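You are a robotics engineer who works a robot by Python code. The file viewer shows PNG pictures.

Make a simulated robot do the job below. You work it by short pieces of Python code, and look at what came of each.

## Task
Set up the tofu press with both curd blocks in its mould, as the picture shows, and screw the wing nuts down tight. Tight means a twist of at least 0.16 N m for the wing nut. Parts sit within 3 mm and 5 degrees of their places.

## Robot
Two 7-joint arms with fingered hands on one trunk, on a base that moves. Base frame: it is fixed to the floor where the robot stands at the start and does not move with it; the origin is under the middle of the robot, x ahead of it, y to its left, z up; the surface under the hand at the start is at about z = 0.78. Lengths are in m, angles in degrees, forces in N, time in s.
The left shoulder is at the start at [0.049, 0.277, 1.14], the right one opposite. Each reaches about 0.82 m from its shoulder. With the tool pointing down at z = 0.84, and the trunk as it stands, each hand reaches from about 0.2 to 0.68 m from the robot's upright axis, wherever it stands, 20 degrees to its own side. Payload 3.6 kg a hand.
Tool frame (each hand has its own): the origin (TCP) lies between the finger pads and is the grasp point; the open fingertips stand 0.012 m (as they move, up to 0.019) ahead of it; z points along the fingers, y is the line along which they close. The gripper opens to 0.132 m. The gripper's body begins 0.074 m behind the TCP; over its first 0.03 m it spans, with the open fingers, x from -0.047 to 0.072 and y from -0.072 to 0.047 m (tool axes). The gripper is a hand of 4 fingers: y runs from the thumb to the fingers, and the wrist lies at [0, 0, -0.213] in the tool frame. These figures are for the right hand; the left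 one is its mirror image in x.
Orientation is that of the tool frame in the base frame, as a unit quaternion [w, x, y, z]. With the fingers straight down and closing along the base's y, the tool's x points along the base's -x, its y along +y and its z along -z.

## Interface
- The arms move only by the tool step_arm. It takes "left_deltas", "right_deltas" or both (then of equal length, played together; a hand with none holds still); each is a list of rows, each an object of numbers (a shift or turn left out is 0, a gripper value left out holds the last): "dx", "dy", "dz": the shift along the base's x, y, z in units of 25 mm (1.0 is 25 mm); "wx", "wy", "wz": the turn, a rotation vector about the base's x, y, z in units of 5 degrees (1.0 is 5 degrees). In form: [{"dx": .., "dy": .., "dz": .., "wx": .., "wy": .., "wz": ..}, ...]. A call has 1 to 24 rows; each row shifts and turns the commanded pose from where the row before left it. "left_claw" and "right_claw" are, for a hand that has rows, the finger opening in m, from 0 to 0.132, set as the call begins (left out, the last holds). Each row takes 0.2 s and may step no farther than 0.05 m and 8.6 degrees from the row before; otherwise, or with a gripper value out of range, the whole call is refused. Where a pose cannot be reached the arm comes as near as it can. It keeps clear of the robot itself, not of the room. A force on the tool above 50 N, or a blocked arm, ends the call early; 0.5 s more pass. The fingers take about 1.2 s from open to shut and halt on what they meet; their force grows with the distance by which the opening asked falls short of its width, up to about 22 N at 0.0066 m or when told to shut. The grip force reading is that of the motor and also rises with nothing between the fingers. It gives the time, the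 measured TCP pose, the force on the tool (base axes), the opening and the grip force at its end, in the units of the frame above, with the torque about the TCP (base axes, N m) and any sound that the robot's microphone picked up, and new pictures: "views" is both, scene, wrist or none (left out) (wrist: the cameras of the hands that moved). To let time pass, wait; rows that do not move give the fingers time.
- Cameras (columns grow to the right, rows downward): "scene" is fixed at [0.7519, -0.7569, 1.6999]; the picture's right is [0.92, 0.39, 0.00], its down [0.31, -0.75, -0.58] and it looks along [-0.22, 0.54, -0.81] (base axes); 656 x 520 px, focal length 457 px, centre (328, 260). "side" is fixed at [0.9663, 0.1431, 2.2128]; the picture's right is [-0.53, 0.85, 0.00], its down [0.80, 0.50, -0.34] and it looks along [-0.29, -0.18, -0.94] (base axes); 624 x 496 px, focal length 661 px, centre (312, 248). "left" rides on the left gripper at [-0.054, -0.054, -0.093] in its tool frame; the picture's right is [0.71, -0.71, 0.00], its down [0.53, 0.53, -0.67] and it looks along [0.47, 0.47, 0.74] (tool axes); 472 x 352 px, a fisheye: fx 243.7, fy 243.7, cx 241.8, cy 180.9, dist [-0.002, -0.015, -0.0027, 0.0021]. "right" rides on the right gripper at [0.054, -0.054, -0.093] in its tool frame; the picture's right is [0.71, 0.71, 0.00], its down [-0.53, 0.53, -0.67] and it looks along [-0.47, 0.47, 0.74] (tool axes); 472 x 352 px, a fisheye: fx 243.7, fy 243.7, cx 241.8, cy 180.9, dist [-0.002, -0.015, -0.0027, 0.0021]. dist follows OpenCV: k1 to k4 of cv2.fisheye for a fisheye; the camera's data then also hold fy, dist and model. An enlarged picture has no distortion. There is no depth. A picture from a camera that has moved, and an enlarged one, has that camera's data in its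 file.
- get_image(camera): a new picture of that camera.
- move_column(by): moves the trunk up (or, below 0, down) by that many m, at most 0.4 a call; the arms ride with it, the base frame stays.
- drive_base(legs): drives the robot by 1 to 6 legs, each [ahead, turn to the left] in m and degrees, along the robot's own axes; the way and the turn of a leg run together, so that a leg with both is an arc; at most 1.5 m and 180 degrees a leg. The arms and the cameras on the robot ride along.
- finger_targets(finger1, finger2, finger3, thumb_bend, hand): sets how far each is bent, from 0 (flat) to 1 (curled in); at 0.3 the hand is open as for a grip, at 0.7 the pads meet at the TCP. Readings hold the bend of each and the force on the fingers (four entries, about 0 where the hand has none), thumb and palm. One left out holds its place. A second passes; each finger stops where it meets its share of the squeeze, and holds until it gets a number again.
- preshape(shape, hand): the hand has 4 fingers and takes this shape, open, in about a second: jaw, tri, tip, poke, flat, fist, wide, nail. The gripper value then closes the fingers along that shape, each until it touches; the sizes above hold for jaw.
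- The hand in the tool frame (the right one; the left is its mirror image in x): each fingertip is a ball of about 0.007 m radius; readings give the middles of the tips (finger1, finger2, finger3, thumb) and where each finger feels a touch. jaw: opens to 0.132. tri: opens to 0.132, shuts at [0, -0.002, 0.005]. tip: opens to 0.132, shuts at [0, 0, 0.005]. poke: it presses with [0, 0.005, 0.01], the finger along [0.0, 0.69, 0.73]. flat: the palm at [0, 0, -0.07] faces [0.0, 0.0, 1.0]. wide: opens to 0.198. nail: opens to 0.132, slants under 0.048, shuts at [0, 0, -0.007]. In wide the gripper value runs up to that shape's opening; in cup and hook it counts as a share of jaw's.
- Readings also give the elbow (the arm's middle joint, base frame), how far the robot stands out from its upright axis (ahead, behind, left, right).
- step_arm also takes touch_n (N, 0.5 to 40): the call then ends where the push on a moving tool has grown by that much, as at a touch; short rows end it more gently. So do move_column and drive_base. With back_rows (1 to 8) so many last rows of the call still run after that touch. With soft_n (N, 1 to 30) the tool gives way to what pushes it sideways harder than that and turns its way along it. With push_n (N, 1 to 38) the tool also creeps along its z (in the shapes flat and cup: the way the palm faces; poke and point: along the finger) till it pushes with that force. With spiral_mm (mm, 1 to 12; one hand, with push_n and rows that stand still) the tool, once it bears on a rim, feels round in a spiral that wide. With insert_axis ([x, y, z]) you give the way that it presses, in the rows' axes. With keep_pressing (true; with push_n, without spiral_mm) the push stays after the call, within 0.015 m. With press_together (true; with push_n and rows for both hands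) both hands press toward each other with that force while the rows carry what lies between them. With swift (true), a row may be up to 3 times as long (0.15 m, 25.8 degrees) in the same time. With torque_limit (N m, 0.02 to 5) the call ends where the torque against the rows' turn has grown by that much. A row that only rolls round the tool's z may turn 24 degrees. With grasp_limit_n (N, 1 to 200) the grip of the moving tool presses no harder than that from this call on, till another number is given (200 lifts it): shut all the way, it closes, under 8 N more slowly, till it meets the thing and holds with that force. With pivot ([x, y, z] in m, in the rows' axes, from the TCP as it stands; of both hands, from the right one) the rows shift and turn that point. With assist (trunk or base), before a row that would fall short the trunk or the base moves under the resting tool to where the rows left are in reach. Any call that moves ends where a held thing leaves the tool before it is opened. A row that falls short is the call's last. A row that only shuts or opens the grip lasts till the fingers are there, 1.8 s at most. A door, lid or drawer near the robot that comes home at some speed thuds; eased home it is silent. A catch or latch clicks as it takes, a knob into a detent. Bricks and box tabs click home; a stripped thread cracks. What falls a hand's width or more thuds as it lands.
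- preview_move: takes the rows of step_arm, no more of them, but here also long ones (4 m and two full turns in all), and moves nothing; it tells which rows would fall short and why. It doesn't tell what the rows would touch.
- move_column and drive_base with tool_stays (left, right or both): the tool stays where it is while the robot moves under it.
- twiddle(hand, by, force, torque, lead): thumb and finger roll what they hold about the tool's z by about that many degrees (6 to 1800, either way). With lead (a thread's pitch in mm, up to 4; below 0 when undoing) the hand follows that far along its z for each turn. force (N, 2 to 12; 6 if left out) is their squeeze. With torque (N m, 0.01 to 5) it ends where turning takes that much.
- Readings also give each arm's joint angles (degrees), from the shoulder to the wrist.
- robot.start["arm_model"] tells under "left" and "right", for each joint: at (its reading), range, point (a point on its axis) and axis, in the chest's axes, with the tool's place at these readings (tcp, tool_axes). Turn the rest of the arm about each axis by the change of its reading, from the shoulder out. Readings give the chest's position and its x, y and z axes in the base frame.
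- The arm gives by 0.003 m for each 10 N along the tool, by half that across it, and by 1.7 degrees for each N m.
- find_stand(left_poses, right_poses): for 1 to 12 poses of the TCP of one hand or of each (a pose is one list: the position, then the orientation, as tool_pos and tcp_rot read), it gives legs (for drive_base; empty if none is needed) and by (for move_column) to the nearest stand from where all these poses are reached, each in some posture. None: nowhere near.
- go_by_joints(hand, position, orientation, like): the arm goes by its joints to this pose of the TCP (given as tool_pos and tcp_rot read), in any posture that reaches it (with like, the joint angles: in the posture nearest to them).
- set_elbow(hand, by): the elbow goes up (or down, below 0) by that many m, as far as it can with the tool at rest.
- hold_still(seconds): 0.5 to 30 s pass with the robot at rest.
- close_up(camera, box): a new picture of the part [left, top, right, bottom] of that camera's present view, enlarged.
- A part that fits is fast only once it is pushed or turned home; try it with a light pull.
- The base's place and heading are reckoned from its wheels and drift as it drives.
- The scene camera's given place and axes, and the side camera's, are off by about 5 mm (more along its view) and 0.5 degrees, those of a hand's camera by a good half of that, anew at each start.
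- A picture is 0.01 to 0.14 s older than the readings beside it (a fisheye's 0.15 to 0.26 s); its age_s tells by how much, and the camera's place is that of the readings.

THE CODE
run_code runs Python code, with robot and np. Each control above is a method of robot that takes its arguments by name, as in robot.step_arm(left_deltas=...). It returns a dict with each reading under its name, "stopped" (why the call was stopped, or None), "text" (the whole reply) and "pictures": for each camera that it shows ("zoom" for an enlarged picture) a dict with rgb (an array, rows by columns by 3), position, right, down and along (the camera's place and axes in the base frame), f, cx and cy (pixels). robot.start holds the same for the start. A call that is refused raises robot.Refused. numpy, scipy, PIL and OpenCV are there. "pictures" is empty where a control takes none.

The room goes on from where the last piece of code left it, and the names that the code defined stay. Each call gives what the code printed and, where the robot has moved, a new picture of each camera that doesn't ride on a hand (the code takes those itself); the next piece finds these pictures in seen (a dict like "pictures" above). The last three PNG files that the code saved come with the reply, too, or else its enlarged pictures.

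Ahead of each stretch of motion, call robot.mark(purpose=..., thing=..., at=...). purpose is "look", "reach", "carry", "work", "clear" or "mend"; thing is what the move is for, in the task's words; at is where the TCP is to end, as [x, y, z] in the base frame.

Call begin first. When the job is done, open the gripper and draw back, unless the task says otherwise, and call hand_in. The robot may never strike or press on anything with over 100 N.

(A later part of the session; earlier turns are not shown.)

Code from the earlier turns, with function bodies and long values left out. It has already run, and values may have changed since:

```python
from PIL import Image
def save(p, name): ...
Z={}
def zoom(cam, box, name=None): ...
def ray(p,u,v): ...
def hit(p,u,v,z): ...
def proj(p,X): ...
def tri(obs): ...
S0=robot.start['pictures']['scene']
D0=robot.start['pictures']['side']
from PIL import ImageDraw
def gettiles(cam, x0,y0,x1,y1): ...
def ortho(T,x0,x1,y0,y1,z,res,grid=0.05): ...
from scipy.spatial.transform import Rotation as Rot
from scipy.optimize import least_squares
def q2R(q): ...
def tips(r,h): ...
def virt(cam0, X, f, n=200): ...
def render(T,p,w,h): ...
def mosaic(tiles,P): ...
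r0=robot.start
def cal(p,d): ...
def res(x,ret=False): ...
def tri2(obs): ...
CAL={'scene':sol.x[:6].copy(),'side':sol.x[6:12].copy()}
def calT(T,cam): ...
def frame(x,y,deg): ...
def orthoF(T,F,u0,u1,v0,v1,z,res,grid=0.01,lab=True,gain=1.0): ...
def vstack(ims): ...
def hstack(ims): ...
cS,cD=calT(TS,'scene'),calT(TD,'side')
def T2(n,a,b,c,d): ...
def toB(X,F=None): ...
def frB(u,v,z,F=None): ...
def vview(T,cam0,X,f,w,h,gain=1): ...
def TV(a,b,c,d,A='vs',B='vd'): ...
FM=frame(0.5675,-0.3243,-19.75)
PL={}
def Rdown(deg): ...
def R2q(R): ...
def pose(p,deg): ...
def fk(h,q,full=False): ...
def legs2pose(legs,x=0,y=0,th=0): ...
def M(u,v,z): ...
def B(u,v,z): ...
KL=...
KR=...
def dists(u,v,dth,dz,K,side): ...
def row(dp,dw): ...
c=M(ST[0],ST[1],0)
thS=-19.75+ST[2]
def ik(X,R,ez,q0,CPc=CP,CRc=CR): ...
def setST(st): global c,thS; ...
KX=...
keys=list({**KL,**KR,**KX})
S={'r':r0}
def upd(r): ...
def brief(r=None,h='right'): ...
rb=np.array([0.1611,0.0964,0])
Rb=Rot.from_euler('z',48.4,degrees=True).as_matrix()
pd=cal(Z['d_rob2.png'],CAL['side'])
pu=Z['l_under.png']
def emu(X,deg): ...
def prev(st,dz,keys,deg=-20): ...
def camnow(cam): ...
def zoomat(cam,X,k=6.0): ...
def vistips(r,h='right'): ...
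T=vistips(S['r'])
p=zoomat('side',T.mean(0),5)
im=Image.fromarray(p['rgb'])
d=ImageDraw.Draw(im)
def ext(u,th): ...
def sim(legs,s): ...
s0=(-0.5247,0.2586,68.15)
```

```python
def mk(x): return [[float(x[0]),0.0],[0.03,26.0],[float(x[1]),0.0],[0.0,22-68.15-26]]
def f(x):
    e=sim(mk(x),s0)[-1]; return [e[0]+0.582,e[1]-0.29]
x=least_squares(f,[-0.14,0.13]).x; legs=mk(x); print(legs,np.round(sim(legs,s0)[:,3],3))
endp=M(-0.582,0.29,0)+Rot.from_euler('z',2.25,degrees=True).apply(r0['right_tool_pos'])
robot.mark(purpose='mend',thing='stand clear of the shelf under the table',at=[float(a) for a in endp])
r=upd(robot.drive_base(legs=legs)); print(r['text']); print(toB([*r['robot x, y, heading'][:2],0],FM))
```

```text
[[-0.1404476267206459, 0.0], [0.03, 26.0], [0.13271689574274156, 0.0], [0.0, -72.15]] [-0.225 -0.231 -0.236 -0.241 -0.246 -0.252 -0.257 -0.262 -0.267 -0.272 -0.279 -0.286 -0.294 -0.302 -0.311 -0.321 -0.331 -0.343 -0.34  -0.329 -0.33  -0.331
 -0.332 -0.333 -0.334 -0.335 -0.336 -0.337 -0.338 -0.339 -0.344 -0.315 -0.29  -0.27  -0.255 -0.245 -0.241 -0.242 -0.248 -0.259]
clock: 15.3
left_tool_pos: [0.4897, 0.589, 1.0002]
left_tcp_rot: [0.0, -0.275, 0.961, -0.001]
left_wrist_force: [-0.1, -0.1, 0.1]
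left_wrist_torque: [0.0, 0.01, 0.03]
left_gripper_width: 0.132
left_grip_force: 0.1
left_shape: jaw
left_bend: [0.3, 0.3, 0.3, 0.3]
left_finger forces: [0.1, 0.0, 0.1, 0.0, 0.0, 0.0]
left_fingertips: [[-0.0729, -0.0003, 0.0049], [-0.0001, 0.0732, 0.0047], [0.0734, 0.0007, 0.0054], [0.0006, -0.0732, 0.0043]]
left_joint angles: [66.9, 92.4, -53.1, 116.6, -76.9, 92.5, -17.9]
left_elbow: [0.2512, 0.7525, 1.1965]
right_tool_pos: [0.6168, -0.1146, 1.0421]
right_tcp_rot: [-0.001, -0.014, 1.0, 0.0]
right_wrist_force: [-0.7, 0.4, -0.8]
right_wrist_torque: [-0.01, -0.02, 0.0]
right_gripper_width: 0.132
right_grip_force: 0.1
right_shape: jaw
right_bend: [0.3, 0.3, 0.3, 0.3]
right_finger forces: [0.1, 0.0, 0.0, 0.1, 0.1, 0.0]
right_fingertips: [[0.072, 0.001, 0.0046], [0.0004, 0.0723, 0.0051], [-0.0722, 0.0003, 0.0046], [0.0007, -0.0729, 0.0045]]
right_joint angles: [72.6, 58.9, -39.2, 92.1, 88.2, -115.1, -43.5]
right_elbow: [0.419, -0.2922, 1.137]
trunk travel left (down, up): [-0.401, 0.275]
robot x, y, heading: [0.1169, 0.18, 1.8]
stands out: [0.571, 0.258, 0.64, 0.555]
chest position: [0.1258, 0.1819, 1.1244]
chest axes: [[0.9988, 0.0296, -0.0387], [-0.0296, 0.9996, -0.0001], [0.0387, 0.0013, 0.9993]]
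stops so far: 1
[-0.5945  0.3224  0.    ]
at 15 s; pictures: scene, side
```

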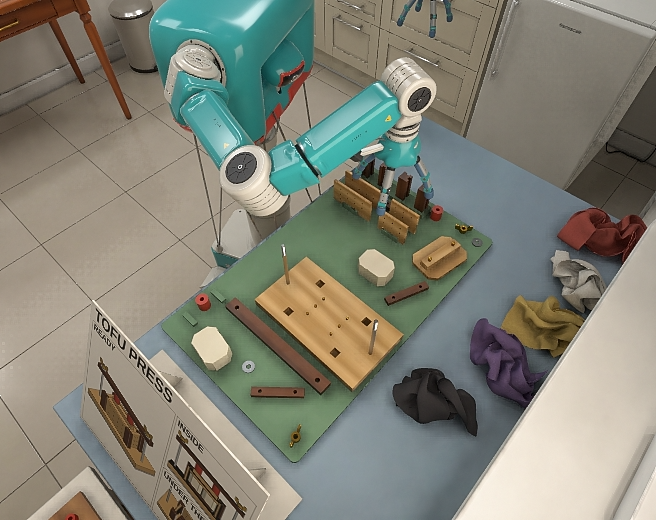

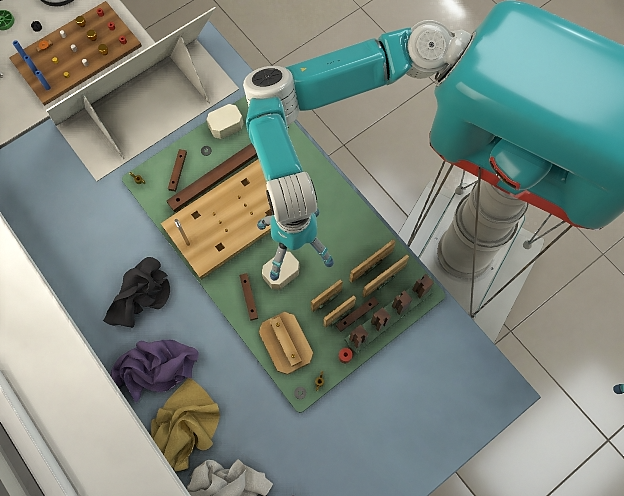

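```python
OD={'t':np.zeros(3),'w':np.zeros(3),'c':np.array([0.6,-0.2,0.85])}
def o2w(X): return Rot.from_rotvec(OD['w']).apply(np.asarray(X)-OD['c'])+OD['c']+OD['t']
def w2o(X): return Rot.from_rotvec(OD['w']).inv().apply(np.asarray(X)-OD['c']-OD['t'])+OD['c']
def tipsheet(r,name='tips.png',hands=('right',)):
    T=np.vstack([vistips(r,h) for h in hands]); n=len(T); sheet=Image.new('RGB',(300*4,300*2*(n//4))); V={}
    for ci,(cam,f) in enumerate((('scene',5000),('side',7000))):
        for i,X in enumerate(T):
            Xw=o2w(X); t=zoomat(cam,Xw); p=virt(camnow(cam),Xw,f,300); im=Image.fromarray(render([t],p,300,300)); d=ImageDraw.Draw(im)
            rr=f*0.009/((Xw-p['position'])@p['along']); d.ellipse([150-rr,150-rr,150+rr,150+rr],outline=(255,0,0)); d.text((3,3),f'{ci},{i}',fill=(255,255,0))
            V[ci,i]=(p,X); sheet.paste(im,((i%4)*300,(ci*(n//4)+i//4)*300))
    sheet.save(name); return V
V1=tipsheet(S['r'],hands=('right','left'))
r=robot.get_image(camera='right'); Z['h2']=r['pictures']['right']; Image.fromarray(Z['h2']['rgb']).resize((1416,1056),Image.LANCZOS).save('h.png')
```

```text
at 15 s; pictures: tips.png, h.png
```

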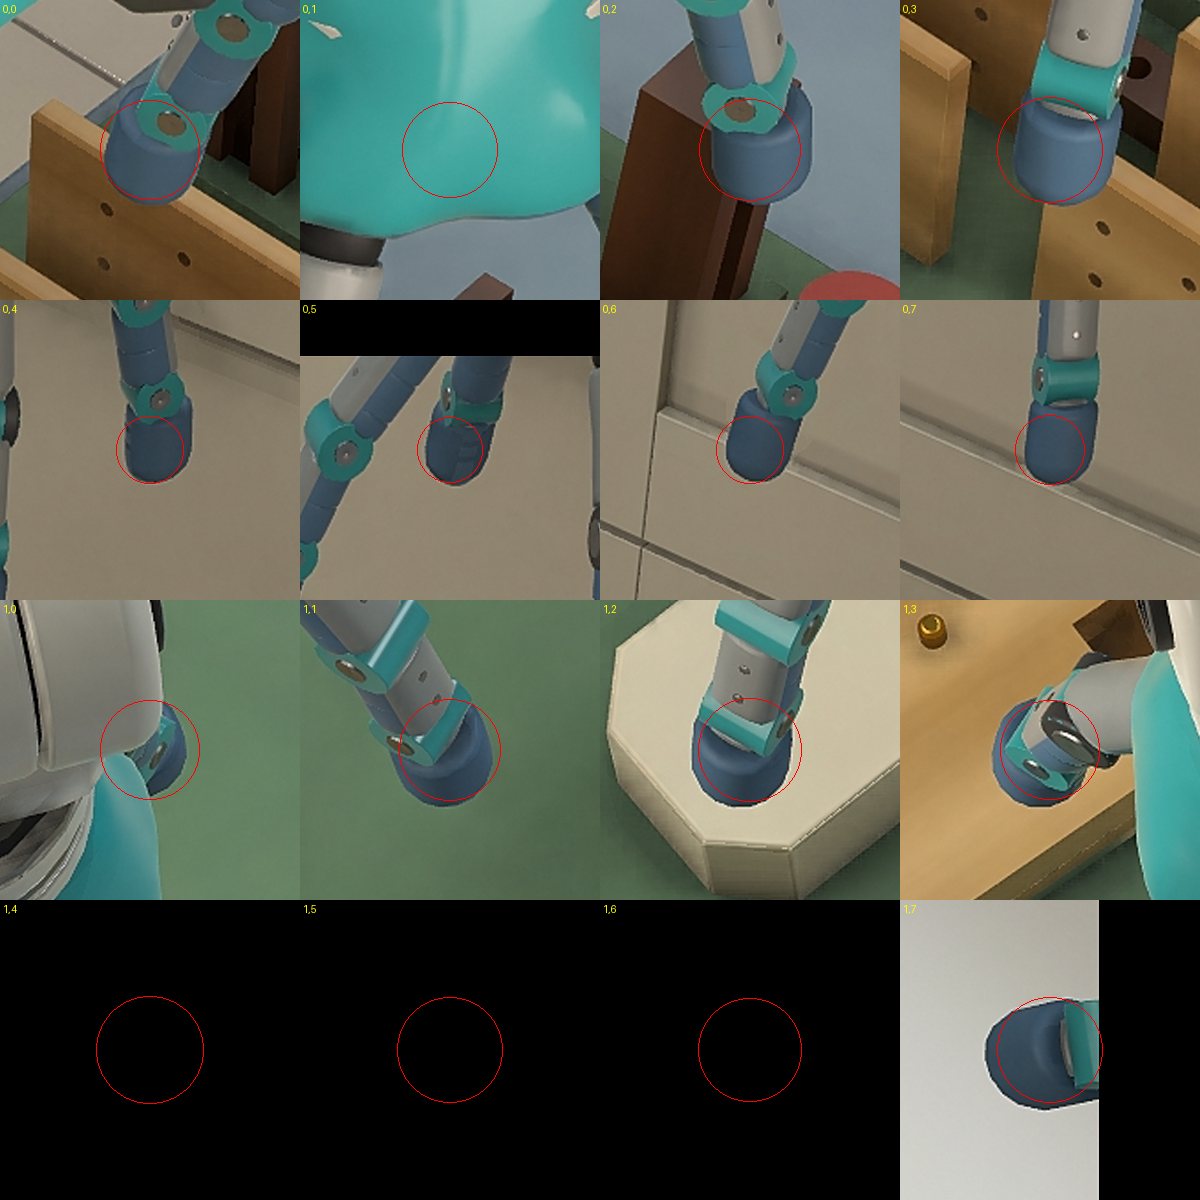

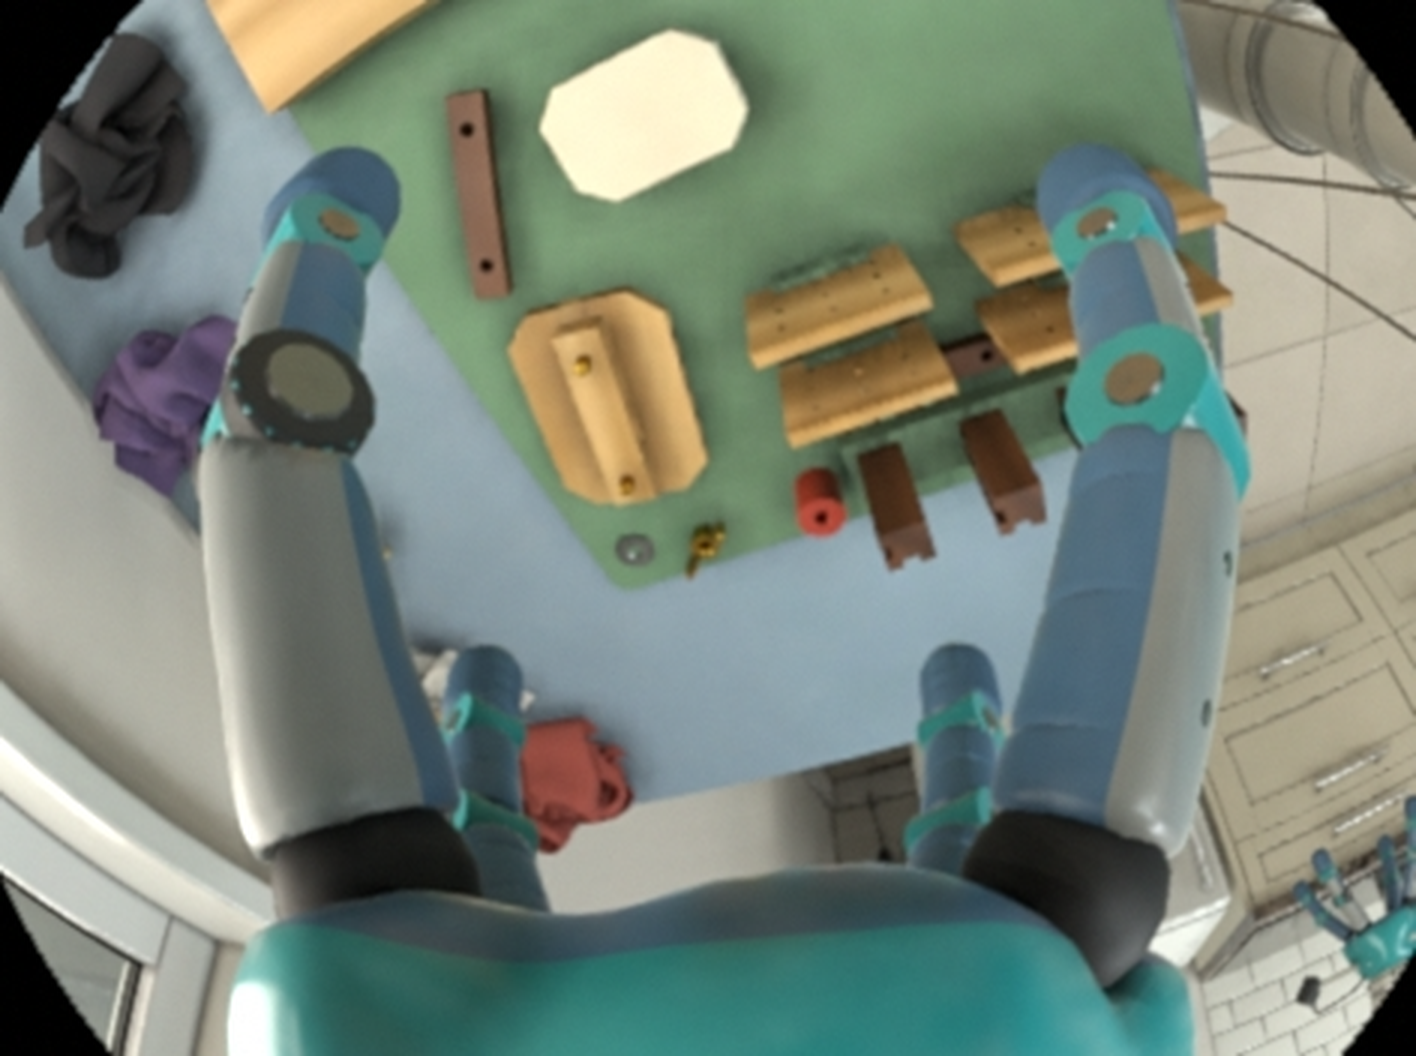

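```python
from scipy.ndimage import map_coordinates, gaussian_filter
obs={(0,0):(153,156),(0,2):(762,155),(0,3):(1064.5,155),(0,4):(157,451),(0,5):(456.5,455),(0,6):(757,450),(0,7):(1059,449),(1,0):(137,752),(1,1):(443.5,757.5),(1,2):(741.5,756.5),(1,3):(1042,757),(1,7):(1038,1055)}
def f(x):
    OD['t']=x[:3]; OD['w']=np.array([0,0,x[3]])
    return np.concatenate([proj(V1[k][0],o2w(V1[k][1]))-[u%300,v%300] for k,(u,v) in obs.items()])
s=least_squares(f,np.zeros(4),x_scale=0.001); print(s.x,np.round(f(s.x),1))

# ---------- models: points P, tangents T, two face normals (visibility) ----------
def seg(a,b,n1,n2,step=0.002,trim=0.001):
    a=np.array(a,float);b=np.array(b,float);L=np.linalg.norm(b-a); n=max(2,int((L-2*trim)/step)+1); t=(b-a)/L
    s=np.linspace(trim,L-trim,n); return np.hstack([a+s[:,None]*t,np.tile(t,(n,1)),np.tile(n1,(n,1)),np.tile(n2,(n,1))])
UP=np.array([0,0,1.])
def prism(poly,z0,z1,step=0.002,top=True,vert=True,bot=True):
    poly=np.array(poly,float); n=len(poly); E=[]; N=[]
    for i in range(n):
        d=poly[(i+1)%n]-poly[i]; N.append(np.array([d[1],-d[0],0])/np.linalg.norm(d))
    for i in range(n):
        a,b=poly[i],poly[(i+1)%n]
        if top: E.append(seg([*a,z1],[*b,z1],UP,N[i],step))
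        if bot: E.append(seg([*a,z0],[*b,z0],N[i],N[i],step))
        if vert and z1-z0>0.004: E.append(seg([*a,z0],[*a,z1],N[i],N[i-1],step))
    return np.vstack(E)
def rect(a,b,cx=0,cy=0): return [(cx-a/2,cy-b/2),(cx+a/2,cy-b/2),(cx+a/2,cy+b/2),(cx-a/2,cy+b/2)]
def octa(a,b,c): a/=2;b/=2; return [(-a+c,-b),(a-c,-b),(a,-b+c),(a,b-c),(a-c,b),(-a+c,b),(-a,b-c),(-a,-b+c)]
def circ(x,y,z,r,n=20,side=False):
    t=np.linspace(0,2*np.pi,n,endpoint=False); c,s=np.cos(t),np.sin(t); o=np.zeros(n)
    N=np.stack([c,s,o],1) if side else np.tile(UP,(n,1))
    return np.hstack([np.stack([x+r*c,y+r*s,z+o],1),np.stack([-s,c,o],1),N,N])
def xf(E,R,t): return np.hstack([E[:,:3]@R.T+t,E[:,3:6]@R.T,E[:,6:9]@R.T,E[:,9:]@R.T])
def P2R(x): return Rot.from_euler('ZYX',x[3:6],degrees=True).as_matrix()
def place(E,x): return xf(E,P2R(x),np.array(x[:3]))
def occl(p,P,caps):
    o=p['position']; D=P-o; L=np.linalg.norm(D,axis=1); D=D/L[:,None]; m=np.zeros(len(P),bool)
    for c_,r_ in caps:
        t=D@(c_-o); d2=((c_-o)**2).sum()-t*t; m|=(d2<r_*r_)&(t>0)&(t<L+r_*0.5)
    return m
def visible(p,E,caps=()):
    V=p['position']-E[:,:3]; V/=np.linalg.norm(V,axis=1)[:,None]
    m=((E[:,6:9]*V).sum(1)>0.03)|((E[:,9:]*V).sum(1)>0.03)
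    m&=(-V@p['along']>0.15)
    uv=proj(p,E[:,:3]); h,w=p['rgb'].shape[:2]
    m&=(uv[:,0]>4)&(uv[:,0]<w-4)&(uv[:,1]>4)&(uv[:,1]<h-4)
    if len(caps): m&=~occl(p,E[:,:3],caps)
    return m
def prep(p):
    if 'sm' not in p: p['sm']=gaussian_filter(np.sqrt(p['rgb'].astype(np.float32)+4),(0.9,0.9,0))
    return p['sm']
def search(p,E,rng,caps=()):
    m=visible(p,E,caps); idx=np.where(m)[0]
    if len(idx)==0: return None
    e=E[idx]; uv=proj(p,e[:,:3]); t=proj(p,e[:,:3]+1e-4*e[:,3:6])-uv; t/=np.linalg.norm(t,axis=1)[:,None]+1e-12; n=np.stack([-t[:,1],t[:,0]],1)
    sc=p['f']/((e[:,:3]-p['position'])@p['along']); R=int(np.ceil(np.median(sc)*rng))+2
    s=np.arange(-R,R+.01,0.5); im=prep(p); prof=0
    for k in (-1.5,0,1.5):
        Q=uv[:,None]+s[None,:,None]*n[:,None]+k*t[:,None]-0.5
        prof=prof+np.stack([map_coordinates(im[...,c_],[Q[...,1],Q[...,0]],order=1,mode='nearest') for c_ in range(3)],-1)/3
    g=np.linalg.norm(prof[:,2:]-prof[:,:-2],axis=2); s=s[1:-1]
    pk=(g[:,1:-1]>=g[:,:-2])&(g[:,1:-1]>=g[:,2:]); 
    score=np.sqrt(g[:,1:-1])*pk*np.exp(-0.5*(s[None,1:-1]/(sc[:,None]*rng*0.7+1))**2)
    j=score.argmax(1)+1; i=np.arange(len(j)); a,b,c_=g[i,j-1],g[i,j],g[i,j+1]
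    d=s[j]+0.5*np.clip(0.5*(a-c_)/(a-2*b+c_-1e-9),-1,1); ok=(b>0.16)&(score.max(1)>0)
    return idx[ok],(uv+d[:,None]*n)[ok],n[ok],sc[ok]
def gfit(fn,x0,scale,rngs=(0.003,0.002,0.001,0.0006),prior=None,caps=(),ret=False):
    # fn(x) -> list of (picture, edges in world)
    x=np.array(x0,float); scale=np.array(scale,float)
    for rng in rngs:
        ms=[search(p,E,rng,caps) for p,E in fn(x)]
        def r_(y):
            o=[((proj(p,E[m[0],:3])-m[1])*m[2]).sum(1)/m[3]/(rng*0.25) for (p,E),m in zip(fn(y*scale),ms) if m is not None and len(m[0])]
            o.append((y*scale-x0)/(scale*10 if prior is None else np.array(prior))*0.5)
            return np.concatenate(o)
        s=least_squares(r_,x/scale,loss='cauchy',diff_step=None,max_nfev=25); x=s.x*scale
    rr=r_(s.x)[:-len(x)]*rng*0.25
    info='n=%d med=%.2fmm in=%.0f%%'%(len(rr),np.median(np.abs(rr))*1000,100*np.mean(np.abs(rr)<0.0003))
    return x,info
def fitobj(E,x0,pics,free=(0,1,2,3),caps=(),rngs=(0.003,0.002,0.001,0.0006)):
    x0=np.array(x0,float); free=list(free); sc=np.array([.001,.001,.001,1,1,1])[free]
    pics=[p for p in pics if visible(p,place(E,x0)).sum()>3]
    def fn(y):
        x=x0.copy(); x[free]=y; Ew=place(E,x); return [(p,Ew) for p in pics]
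    y,info=gfit(fn,x0[free],sc,rngs,caps=caps); x=x0.copy(); x[free]=y; return x,info
def overlay(p,Es,caps=(),k=1,col=(255,0,0)):
    im=Image.fromarray(p['rgb']); 
    if k!=1: im=im.resize((int(im.width*k),int(im.height*k)),Image.BICUBIC)
    d=ImageDraw.Draw(im)
    for E in Es:
        for u,v in proj(p,E[visible(p,E,caps),:3])*k: d.rectangle([u-1,v-1,u,v],fill=col)
    return im
# dimension fits (origin of each part: centre of its top face)
def dimfit(mk,x0,d0,pics,free=(0,1,2,3),caps=()):
    x0=np.array(x0,float); free=list(free); nf=len(free)
    pics=[p for p in pics if visible(p,place(mk(d0),x0)).sum()>3]
    E0=mk(np.array(d0)); J=[]
    for i in range(len(d0)):
        d=np.array(d0,float); d[i]+=1e-7; J.append((mk(d)-E0)/1e-7)
    def fn(y):
        x=x0.copy(); x[free]=y[:nf]; E=E0+sum(j*(a-b) for j,a,b in zip(J,y[nf:],d0)); Ew=place(E,x); return [(p,Ew) for p in pics]
    y,info=gfit(fn,np.r_[x0[free],d0],np.r_[np.array([.001,.001,.001,1,1,1])[free],[.001]*len(d0)],(0.002,0.001,0.0006),caps=caps); x=x0.copy(); x[free]=y[:nf]
    return x,y[nf:],info
TT=cS+cD
def from2(a,b,z): 
    a=np.array(a);b=np.array(b); return [(a[0]+b[0])/2,(a[1]+b[1])/2,z,np.degrees(np.arctan2(b[1]-a[1],b[0]-a[0])),0,0]
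def mk_slat(d): return np.vstack([prism(rect(d[0],d[1]),-d[2],0),circ(-d[4],0,0,d[3]),circ(d[4],0,0,d[3])])
def mk_board(d): return np.vstack([prism(rect(d[0],d[1]),0,0,0.004,vert=False,bot=False)]+[prism(rect(d[2],d[2],a*d[3],b*d[4]),0,0,vert=False,bot=False) for a in(-1,1) for b in (-1,1)])
def mk_curd(d): return prism(octa(d[0],d[1],d[2]),-d[3],0)
def mk_lid(d): return np.vstack([prism(rect(d[0],d[1]),-d[2],0,bot=False,vert=False),prism(octa(d[3],d[4],d[5]),-d[2]-d[6],-d[2])])
def mk_sp(d): return np.vstack([circ(0,0,0,d[0],40),circ(0,0,0,d[1]),circ(0,0,-d[2],d[0],40,True)])
O={}
for k,mk_,x0,d0 in [
 ('board',mk_board,[.5675,-.3243,.817,-20.9,0,0],[.2901,.1601,.0166,.069,.049]),
 ('slatL',mk_slat,from2(PL['slat h1'],PL['slat h2'],.8013),[.1053,.0177,.0113,.0036,.035]),
 ('slatR',mk_slat,from2(PL['slatR h1'],PL['slatR h2'],.8013),[.1053,.0177,.0113,.0036,.035]),
 ('bar',mk_slat,from2(PL['bar hN'],PL['bar hF'],.8055),[.2893,.0283,.0155,.0048,.122]),
 ('curdL',mk_curd,[*B(-0.0045,0.1735,0)[:2],.8278,-16.5,0,0],[.0843,.0603,.013,.0373]),
 ('curdR',mk_curd,[.3738,-.481,.8278,-29,0,0],[.0843,.0603,.013,.0373]),
 ('lid',mk_lid,from2(PL['pin1'],PL['pin2'],.8155),[.1083,.0243,.0163,.1263,.0863,.0157,.0093]),
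 ('spL',mk_sp,[.707,.062,.8193,0,0,0],[.014,.0045,.029]),('spR',mk_sp,[.2967,-.3924,.819,0,0,0],[.014,.0045,.029]),
 ('washL',mk_sp,[.8232,.0214,.7926,0,0,0],[.013,.0048,.0025]),('washR',mk_sp,[.4576,-.4821,.7926,0,0,0],[.013,.0048,.0025]),
 ('nutL',mk_sp,[.782,.044,.8016,0,0,0],[.009,.0047,.012]),('nutR',mk_sp,[.6075,-.5717,.8016,0,0,0],[.009,.0047,.012])]:
    x,d,info=dimfit(mk_,x0,d0,TT,free=(0,1,2) if mk_ is mk_sp else ((0,1,2,3,4,5) if k=='board' else (0,1,2,3)))
    O[k]=dict(x=x,d=d,E=mk_(d)); print(k,x,np.round(d*1000,2),info)
```

```text
[ 0.002  -0.0009  0.0004  0.0001] [ 5.8 -1.4 -1.7  0.  -4.7  0.5 -0.3  0.5 -0.3 -3.6 -0.7  1.6 -2.2  2.8  3.1  3.6 -3.6 -1.4 -2.  -0.2 -2.3 -1.2  3.7  1.8]
board [  0.5675  -0.3243   0.8171 -20.9158  -0.0249   0.0256] [290.2  160.07  16.69  69.08  49.02] n=826 med=0.03mm in=89%
slatL [ 0.7068 -0.1888  0.8011 47.0921  0.      0.    ] [105.82  17.9   11.62   3.64  35.  ] n=526 med=0.03mm in=100%
slatR [ 0.5384 -0.5081  0.8014 21.5479  0.      0.    ] [105.83  17.81  11.83   3.66  35.14] n=560 med=0.04mm in=94%
bar [  0.4874  -0.4162   0.8049 -19.7508   0.       0.    ] [290.35  29.73  15.81   5.09 122.18] n=1216 med=0.06mm in=93%
curdL [  0.6238  -0.1598   0.8279 -17.9406   0.       0.    ] [86.75 57.45 12.76 37.29] n=431 med=0.09mm in=84%
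curdR [  0.3725  -0.4809   0.826  -29.0421   0.       0.    ] [83.85 58.64 13.16 35.45] n=418 med=0.18mm in=66%
lid [   0.6271   -0.2145    0.814  -130.5007    0.        0.    ] [109.26  22.46  16.16 124.64  87.96  16.85  13.15] n=130 med=0.31mm in=49%
spL [0.707  0.0622 0.8193 0.     0.     0.    ] [13.97  4.63 29.81] n=173 med=0.05mm in=94%
spR [ 0.2965 -0.3924  0.8188  0.      0.      0.    ] [13.99  4.61 29.48] n=193 med=0.16mm in=77%
washL [0.8233 0.0213 0.7924 0.     0.     0.    ] [12.94  5.07  0.03] n=176 med=0.08mm in=94%
washR [ 0.4576 -0.4822  0.7921  0.      0.      0.    ] [12.87  5.05  0.23] n=192 med=0.17mm in=85%
nutL [0.7821 0.044  0.8011 0.     0.     0.    ] [ 8.95  4.44 11.78] n=225 med=0.07mm in=85%
nutR [ 0.6077 -0.5718  0.8007  0.      0.      0.    ] [ 8.92  4.43 11.79] n=219 med=0.09mm in=82%
at 15 s; pictures: none, as the robot has not moved
```

```python
newR=[zoomat('side',X) for X in ([.3725,-.481,.82],[.2965,-.3924,.81])]
TT=cS+cD
def mk_post(d):
    a=d[0]/2; g=d[1]/2; e=a-d[2]
    top=prism([(-a,-a),(a,-a),(a,-g),(e,-g),(e,g),(a,g),(a,a),(g,a),(g,e),(-g,e),(-g,a),(-a,a)],0,0,0.0012,vert=False,bot=False)
    return np.vstack([top,prism(rect(d[0],d[0]),-d[3],0,0.002,top=False)])
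def mk_wall(d): return prism(rect(d[0],d[1]),-d[2],-0.001,0.002,top=False)
for k,mk_,x0,d0,pics in [
 ('lid',mk_lid,from2([.7294,-.095],[.7688,-.03],.8155),[.1083,.0243,.0163,.1263,.0863,.0157,.0093],TT),
 ('curdR',mk_curd,[.3738,-.481,.8278,-29,0,0],[.0865,.0575,.013,.0373],cS+newR),
 ('spR',mk_sp,[.2967,-.3924,.819,0,0,0],[.014,.0045,.029],cS+newR),
 ('slat3',mk_slat,[*M(-.0794,.355,0)[:2],.8013,-19.75,0,0],[.1059,.0179,.0117,.00365,.035],TT),
 ('P1',mk_post,[*M(-.2218,.4006,0)[:2],.8732,-109.75,0,0],[.0257,.0093,.0049,.0693],TT),
 ('P2',mk_post,[*M(-.1618,.4006,0)[:2],.8732,-109.75,0,0],[.0257,.0093,.0049,.0693],TT),
 ('P3',mk_post,[*M(-.1018,.4006,0)[:2],.8732,-19.75,0,0],[.0257,.0093,.0049,.0693],TT),
 ('P4',mk_post,[*M(-.0418,.4006,0)[:2],.8732,-19.75,0,0],[.0257,.0093,.0049,.0693],TT)]:
    x,d,info=dimfit(mk_,x0,d0,pics,free=(0,1,2) if mk_ is mk_sp else (0,1,2,3))
    O[k]=dict(x=x,d=d,E=mk_(d)); print(k,x,toB(x[:3],FM),np.round(d*1000,2),info)
FB=frame(O['board']['x'][0],O['board']['x'][1],O['board']['x'][3])
ims=[]
for k in ('slat3','curdR','curdL'):
    x=O[k]['x']; F=frame(x[0],x[1],x[3])
    ims.append(hstack([orthoF(T,F,-0.06,0.06,-0.04,0.04,x[2],0.0002,gain=1.2) for T in (cS,newR if k=='curdR' else cD)]))
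vstack(ims).save('a.png')
x=O['lid']['x']; F=frame(x[0],x[1],x[3]); 
hstack([orthoF(T,F,-0.07,0.07,-0.05,0.05,x[2]-O['lid']['d'][2],0.0002) for T in (cS,cD)]).save('b.png')
```

```text
lid [ 0.7496 -0.0626  0.8151 58.8888  0.      0.    ] [0.0829 0.3078 0.8151] [107.91  23.87  16.1  125.36  85.53  15.9    9.51] n=927 med=0.07mm in=91%
curdR [  0.3718  -0.4801   0.8275 -29.1586   0.       0.    ] [-0.1316 -0.2128  0.8275] [85.46 57.62 12.92 37.09] n=510 med=0.15mm in=63%
spR [ 0.2964 -0.3924  0.8188  0.      0.      0.    ] [-0.2322 -0.1557  0.8188] [14.02  4.71 29.59] n=178 med=0.11mm in=74%
slat3 [  0.6126   0.0362   0.8012 -20.909    0.       0.    ] [-0.0794  0.3545  0.8012] [105.76  17.6   11.63   3.66  35.02] n=375 med=0.05mm in=82%
P1 [   0.4942    0.1276    0.8734 -109.5376    0.        0.    ] [-0.2217  0.4006  0.8734] [25.8   9.17  4.95 69.77] n=438 med=0.06mm in=91%
P2 [   0.5507    0.1075    0.8732 -109.5111    0.        0.    ] [-0.1617  0.4007  0.8732] [25.83  9.12  5.01 69.81] n=621 med=0.07mm in=95%
P3 [  0.6071   0.0872   0.8733 -19.6124   0.       0.    ] [-0.1017  0.4007  0.8733] [25.81  9.14  4.98 69.84] n=439 med=0.05mm in=95%
P4 [  0.6636   0.067    0.8733 -19.5126   0.       0.    ] [-0.0417  0.4007  0.8733] [25.84  9.14  5.03 69.84] n=430 med=0.04mm in=97%
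at 15 s; pictures: a.png, b.png
```

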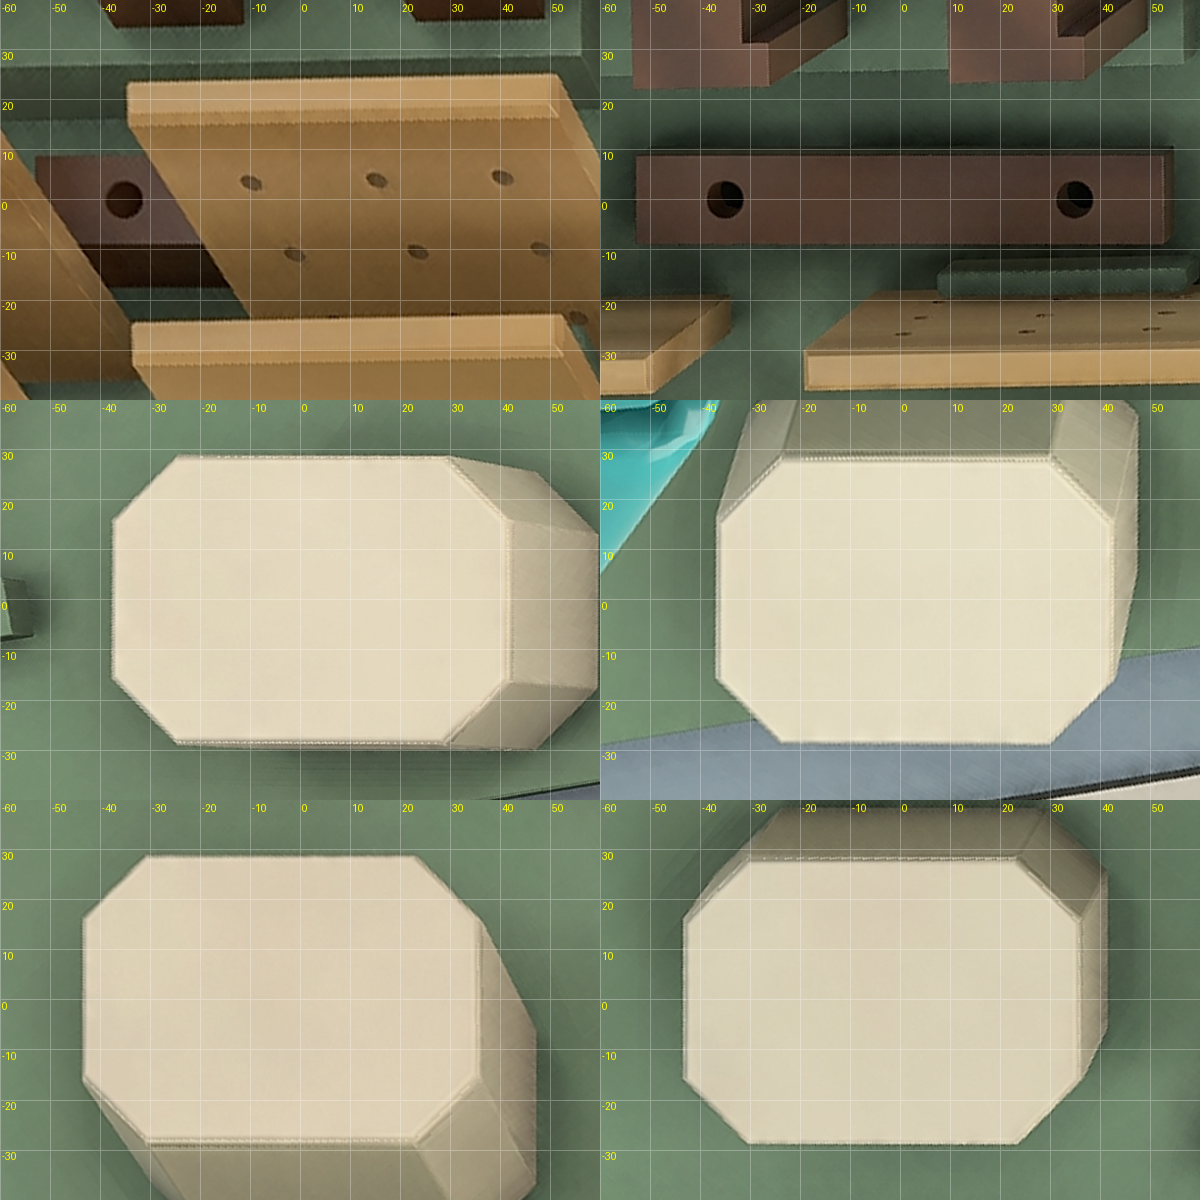

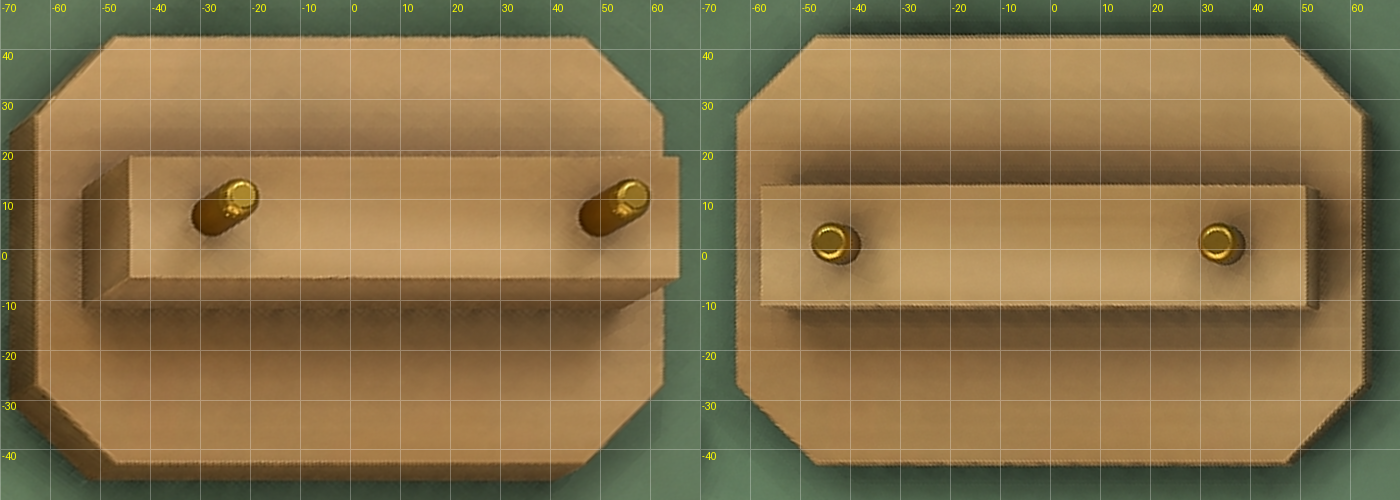

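```python
for k,off,pics in (('curdR',0.0025,cS+newR),('curdL',-0.0037,TT)):
    x0=O[k]['x'].copy(); x0[:3]+=P2R(x0)@[off,0,0]
    x,d,info=dimfit(mk_curd,x0,[.0797,.0577,.0129,.0379],pics); O[k]=dict(x=x,d=d,E=mk_curd(d)); print(k,x,np.round(d*1000,2),info)
for k,u,v,L_ in (('W1',-.1758,.2853,.1209),('W2',-.1758,.3303,.1209),('W3',-.0459,.2853,.0809),('W4',-.0459,.3303,.0809)):
    x,d,info=dimfit(mk_wall,[*M(u,v,0)[:2],.8575,-19.75,0,0],[L_,.0079,.0675],TT,free=(0,1,3)); O[k]=dict(x=x,d=d,E=mk_wall(d)); print(k,x,toB(x[:3],FM),np.round(d*1000,2),info)
HC={'t':np.zeros(3),'w':np.zeros(3)}
def hcal(p):
    R=p['Rt']; Ro=Rot.from_rotvec(OD['w']).as_matrix(); A=Ro@R@Rot.from_rotvec(HC['w']).as_matrix()@R.T; q=dict(p)
    if 'rgb' in p: prep(p); q['sm']=p['sm']
    a=np.array(p['along']); a=a/np.linalg.norm(a); r=np.array(p['right']); r=r-a*(r@a); r/=np.linalg.norm(r)
    q['position']=o2w(np.array(p['position'])+R@HC['t']); q['right']=A@r; q['along']=A@a; q['down']=A@np.cross(a,r); return q
def tool(r=None):
    r=r or S['r']; return o2w(r['right_tool_pos']),Rot.from_rotvec(OD['w']).as_matrix()@q2R(r['right_tcp_rot'])
def hpic():
    p=robot.get_image(camera='right')['pictures']['right']; p['Rt']=q2R(S['r']['right_tcp_rot']); return p
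def hzoom(p0,X,k=3.0):
    u,v=proj(hcal(p0),X); w,h=472/k,352/k
    if not(-w/4<u<472+w/4 and -h/4<v<352+h/4): return None
    x=float(np.clip(u-w/2,0,472-w)); y=float(np.clip(v-h/2,0,352-h))
    p=robot.close_up(camera='right',box=[x,y,x+w,y+h])['pictures']['zoom']; p['Rt']=p0['Rt']; return p
def fingers(r=None):
    r=r or S['r']; X,R=tool(r); out=[]
    for t,dv in zip(np.array(r['right_fingertips']),([1,0,0],[0,1,0],[-1,0,0],[0,-1,0])):
        dv=np.array(dv,float); b=dv*0.035+[0,0,-0.075]; L=np.linalg.norm(t-b); n=np.cross(np.cross(t-b,dv),t-b); n/=np.linalg.norm(n)+1e-9
        bulge=np.sqrt(max(0.0,0.046**2-(L/2)**2))*0.8
        for s in np.linspace(0,1,12): out.append((X+R@(b+(t-b)*s+n*bulge*(1-abs(2*s-1))),0.0125 if s<0.9 else 0.0105))
    return out
def handcaps(r=None):
    X,R=tool(r); return fingers(r)+[(X+R@[0,0,-z],0.046) for z in (0.105,0.13,0.16,0.19,0.22)]+[(X+R@[0.05,-0.05,-0.1],0.022)]
h0=hpic(); HP=[]
for k in ('slatL','curdL','lid','P4','P3','spL'):
    p=hzoom(h0,O[k]['x'][:3],3.5); HP.append((p,[k])); print(k,p['f'],p['cx'],p['cy'],p['rgb'].shape)
def fn(y):
    HC['t']=y[:3]; HC['w']=y[3:]
    return [(hcal(p),np.vstack([place(O[k]['E'],O[k]['x']) for k in ks])) for p,ks in HP]
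y,info=gfit(fn,np.zeros(6),[.001]*3+[.003]*3,rngs=(0.006,0.004,0.002,0.001,0.0007),caps=fingers()); fn(y); print(y,info)
ims=[overlay(p,[E],fingers()) for p,E in fn(y)]; vstack([hstack(ims[:3]),hstack(ims[3:])]).save('a.png')
```

```text
curdR [  0.3743  -0.4815   0.8276 -29.1806   0.       0.    ] [79.56 57.65 12.89 37.08] n=622 med=0.11mm in=71%
curdL [  0.6204  -0.1587   0.8279 -17.8065   0.       0.    ] [79.58 57.48 12.84 37.36] n=595 med=0.11mm in=86%
W1 [  0.4977   0.0042   0.8575 -19.7395   0.       0.    ] [-0.1767  0.2856  0.8575] [120.86   7.67  66.63] n=312 med=0.06mm in=92%
W2 [  0.5129   0.0466   0.8575 -19.7568   0.       0.    ] [-0.1767  0.3306  0.8575] [120.81   7.71  66.69] n=279 med=0.07mm in=86%
W3 [  0.62    -0.0397   0.8575 -19.6897   0.       0.    ] [-0.0467  0.2856  0.8575] [80.8   7.75 66.69] n=381 med=0.04mm in=93%
W4 [  0.6353   0.0027   0.8575 -19.7425   0.       0.    ] [-0.0467  0.3307  0.8575] [80.77  7.77 66.7 ] n=288 med=0.06mm in=90%
slatL 570.0 505.8 590.9 (472, 472, 3)
curdL 645.6 333.4 669.2 (472, 472, 3)
lid 767.9 374.9 376.0 (472, 472, 3)
P4 757.9 18.3 227.0 (472, 472, 3)
P3 661.8 -87.6 269.3 (472, 472, 3)
spL 797.5 113.8 262.8 (472, 472, 3)
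[-0.0011  0.0019 -0.0001 -0.0007  0.0041  0.    ] n=1207 med=0.09mm in=84%
at 15 s; pictures: a.png
```

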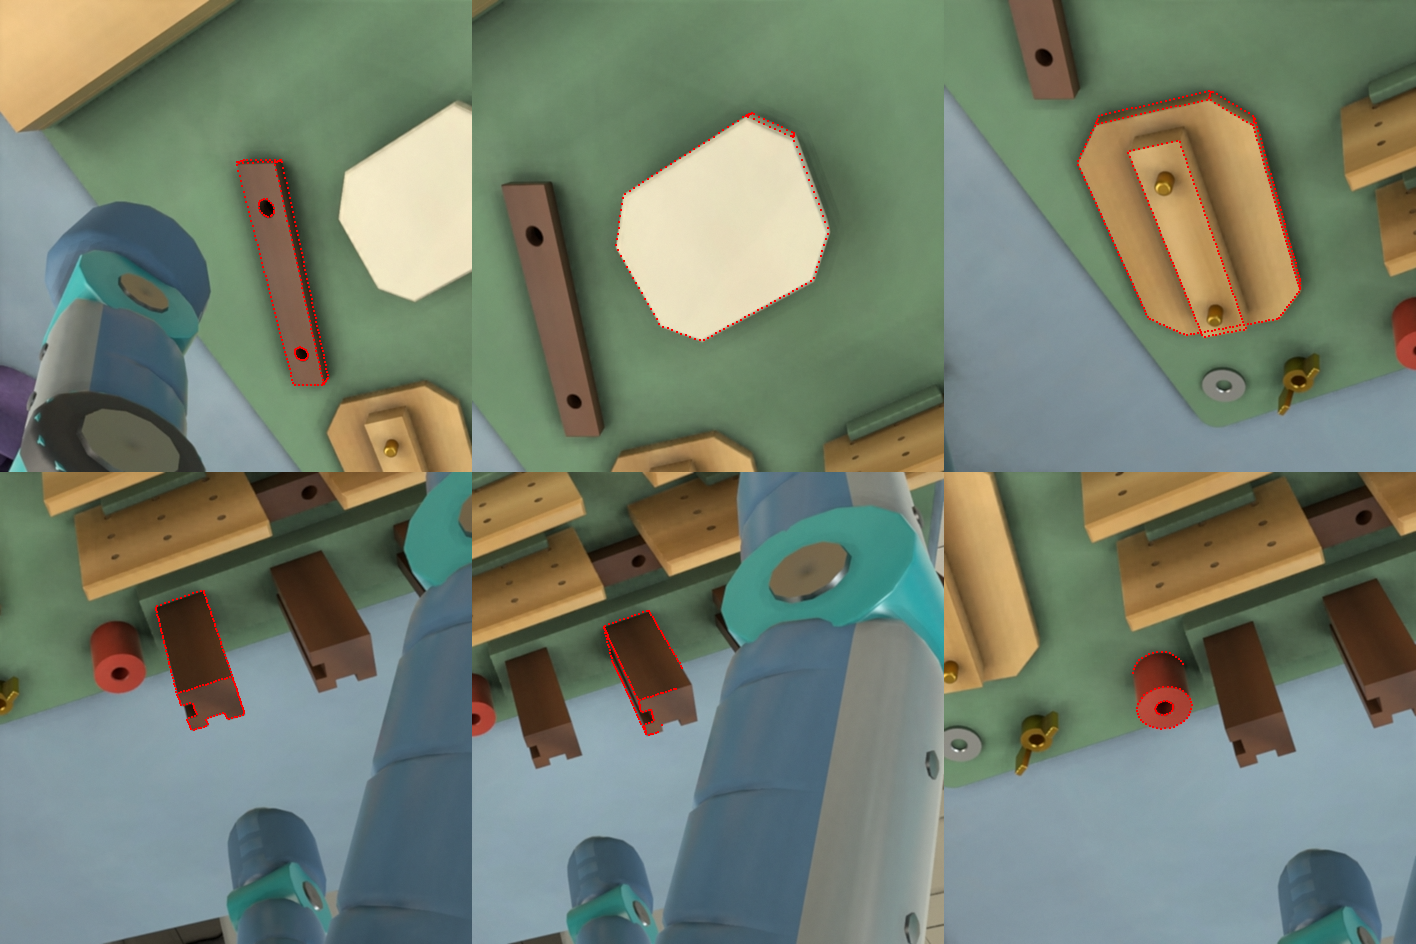

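```python
F0=np.diag([-1.,1,-1])
def ypr(R): return Rot.from_matrix(R@F0).as_euler('ZYX',degrees=True)
S['yaw']=1.6
def curyaw():
    y=ypr(tool()[1])[0]; y+=360*np.round((S['yaw']-y)/360); S['yaw']=y; return y
def mkrows(pts,yaw=None,tilt=None,step=0.035,rstep=8.0,rad=0.03,span=(0,1),n=None,keepR=False):
    X,R=tool(); P=[X]+[np.array(p,float) for p in pts]
    Q=[P[0]]
    for i in range(1,len(P)-1):
        a,b,c_=P[i-1],P[i],P[i+1]; la,lc=np.linalg.norm(b-a),np.linalg.norm(c_-b); rr=min(rad,la*0.5,lc*0.5)
        s,e=b+(a-b)/max(la,1e-9)*rr,b+(c_-b)/max(lc,1e-9)*rr
        for t in np.linspace(0,1,9): Q.append((1-t)**2*s+2*t*(1-t)*b+t*t*e)
    Q.append(P[-1]); Q=np.array(Q); L=np.r_[0,np.cumsum(np.linalg.norm(np.diff(Q,axis=0),axis=1)+1e-12)]
    y0=curyaw(); y1=y0 if yaw is None else yaw
    T0=R@Rdown(y0).T; T1=T0 if keepR else (np.eye(3) if tilt is None else tilt)
    dT=Rot.from_matrix(T1@T0.T).as_rotvec()
    for N in range(n or 1,200):
        w=np.ones(N)
        if N>=5 and n is None: w[0]=w[-1]=0.4; w[1]=w[-2]=0.8
        s=np.r_[0,np.cumsum(w)]/w.sum(); sr=np.clip((s-span[0])/(span[1]-span[0]),0,1)
        if np.diff(s).max()*L[-1]<=step and np.diff(sr).max()*np.hypot(y1-y0,np.degrees(np.linalg.norm(dT)))<=rstep: break
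    XS=np.stack([np.interp(s*L[-1],L,Q[:,i]) for i in range(3)],1)
    RS=[Rot.from_rotvec(dT*t).as_matrix()@T0@Rdown(y0+(y1-y0)*t) for t in sr]
    Ri=Rot.from_rotvec(OD['w']).inv()
    return [row(Ri.apply(XS[i+1]-XS[i]),Ri.apply(Rot.from_matrix(RS[i+1]@RS[i].T).as_rotvec())) for i in range(N)],y1
def st():
    r=S['r']; X,R=tool(); e=ypr(R); e[0]=curyaw()
    print('t',r['clock'],'W',X,'B',np.round(toB(X)*1000,1),'ypr',np.round(e,2),'F',r['right_wrist_force'],'T',r['right_wrist_torque'],'w',r['right_gripper_width'],'g',r['right_grip_force'],'ff',r['right_finger forces'],'\n   q',r['right_joint angles'],'elb',r['right_elbow'],'base',r['robot x, y, heading'])
    extra=[l for l in r['text'].split('\n') if not l.startswith(('left_','right_','clock','trunk','robot x','stands','chest','stops so far'))]
    ex2=[l for l in r['text'].split('\n') if l.startswith('right_') and l.split(':')[0] not in r0]
    if extra or ex2: print('   ',extra,ex2)
def move(pts,yaw=None,claw=None,tilt=None,step=0.035,rad=0.03,span=(0,1),n=None,keepR=False,hold=0,check=True,quiet=False,rstep=8.0,**kw):
    rows,y1=mkrows(pts,yaw,tilt,step,rstep,rad,span,n,keepR); rows=rows+[{'dx':0.0}]*hold
    if check and len(rows)>3:
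        k=int(np.ceil(len(rows)/24)); pr=[{key:sum(r_.get(key,0) for r_ in rows[i:i+k]) for key in ('dx','dy','dz','wx','wy','wz')} for i in range(0,len(rows),k)]
        t=robot.preview_move(right_deltas=pr)['text'].split('\n')[0]
        if not t.startswith('every'): raise RuntimeError(t)
    k=int(np.ceil(len(rows)/24)); m=int(np.ceil(len(rows)/k))
    for i in range(0,len(rows),m):
        a=dict(right_deltas=rows[i:i+m],**kw)
        if claw is not None and i==0: a['right_claw']=float(claw)
        r=upd(robot.step_arm(**a)); S['yaw']+=sum(x.get('wz',0) for x in rows[i:i+m])*5*(1 if not r.get('stopped') else 0.5); curyaw()
        if r.get('stopped'): break
    if not quiet: st()
    return r
def mark(purpose,thing,X): robot.mark(purpose=purpose,thing=thing,at=[round(float(a),4) for a in w2o(X)])
def up(X,z): return np.array([X[0],X[1],z])
x=O['slatL']['x']
mark('reach','slat (left one)',up(x,0.809))
move([up(x,0.93),up(x,0.85)],yaw=x[3]-45,claw=0.05)
print(S['r']['right_fingertips'],S['r']['right_bend'])
```

```text
t 18.3 W [ 0.7052 -0.1881  0.8529] B [ 80.1 176.4 852.9] ypr [ 2.3   0.   -0.11] F [0.5, -0.1, 0.0] T [0.05, 0.0, -0.02] w 0.0495 g 0.0 ff [0.0, 0.1, 0.1, 0.1, 0.0, 0.0] 
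   q [65.1, 52.0, -56.3, 62.0, 78.5, -88.2, -70.0] elb [0.426, -0.2695, 1.0819] base [0.1169, 0.1805, 1.8]
    ["right joints allow a turn about the tool's z of: [300.0, -100.0]"] []
[[0.0308, 0.0005, 0.0051], [0.0002, 0.0308, 0.0056], [-0.0314, 0.0001, 0.0053], [0.0003, -0.0314, 0.0053]] [0.55, 0.55, 0.55, 0.55]
at 18 s; pictures: scene, side
```

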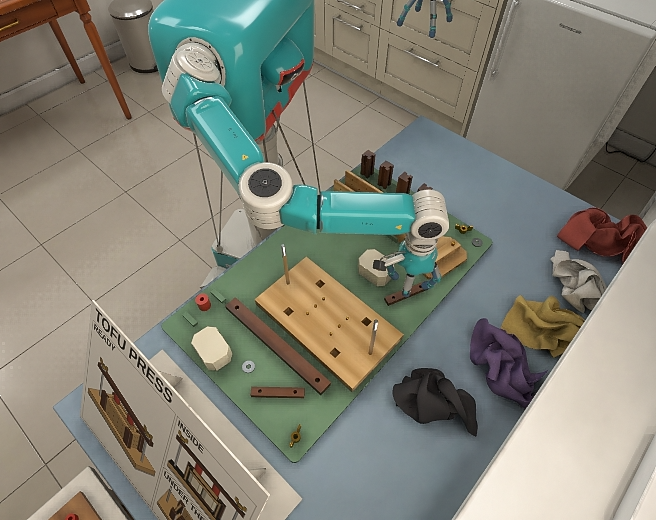

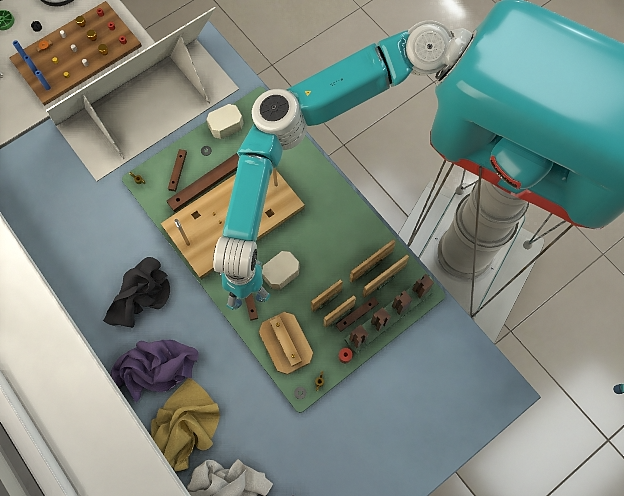

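```python
def hgrab(ks,k=3.0,pts=None):
    h0=hpic(); out=[]; caps=fingers()
    for X in (pts if pts is not None else [O[q]['x'][:3] for q in ks]):
        p=hzoom(h0,X,k)
        if p is not None: p['caps']=caps; out.append(p)
    return h0,out
def Ew(k): return place(O[k]['E'],O[k]['x'])
h0,ps=hgrab(['slatL','lid'])
HP2=[(p,Ew(k)) for p,k in zip(ps,['slatL','lid'])]
X=O['slatL']['x'][:3]
a=hstack([Image.fromarray(h0['rgb'])]+[overlay(hcal(p),[E],p['caps']) for p,E in HP2])
ps_=zoomat('scene',X+[0,0,0.04],5); pd_=zoomat('side',X+[0,0,0.04],5)
def drawtips(im,p,k=1):
    d=ImageDraw.Draw(im)
    for T in o2w(vistips(S['r'])):
        u,v=proj(p,T)*k; rr=k*p['f']*0.009/((T-p['position'])@p['along']); d.ellipse([u-rr,v-rr,u+rr,v+rr],outline=(255,255,0))
    return im
vstack([a,hstack([drawtips(overlay(p,[Ew('slatL')]),p) for p in (ps_,pd_)])]).save('a.png')
```

```text
at 18 s; pictures: a.png
```

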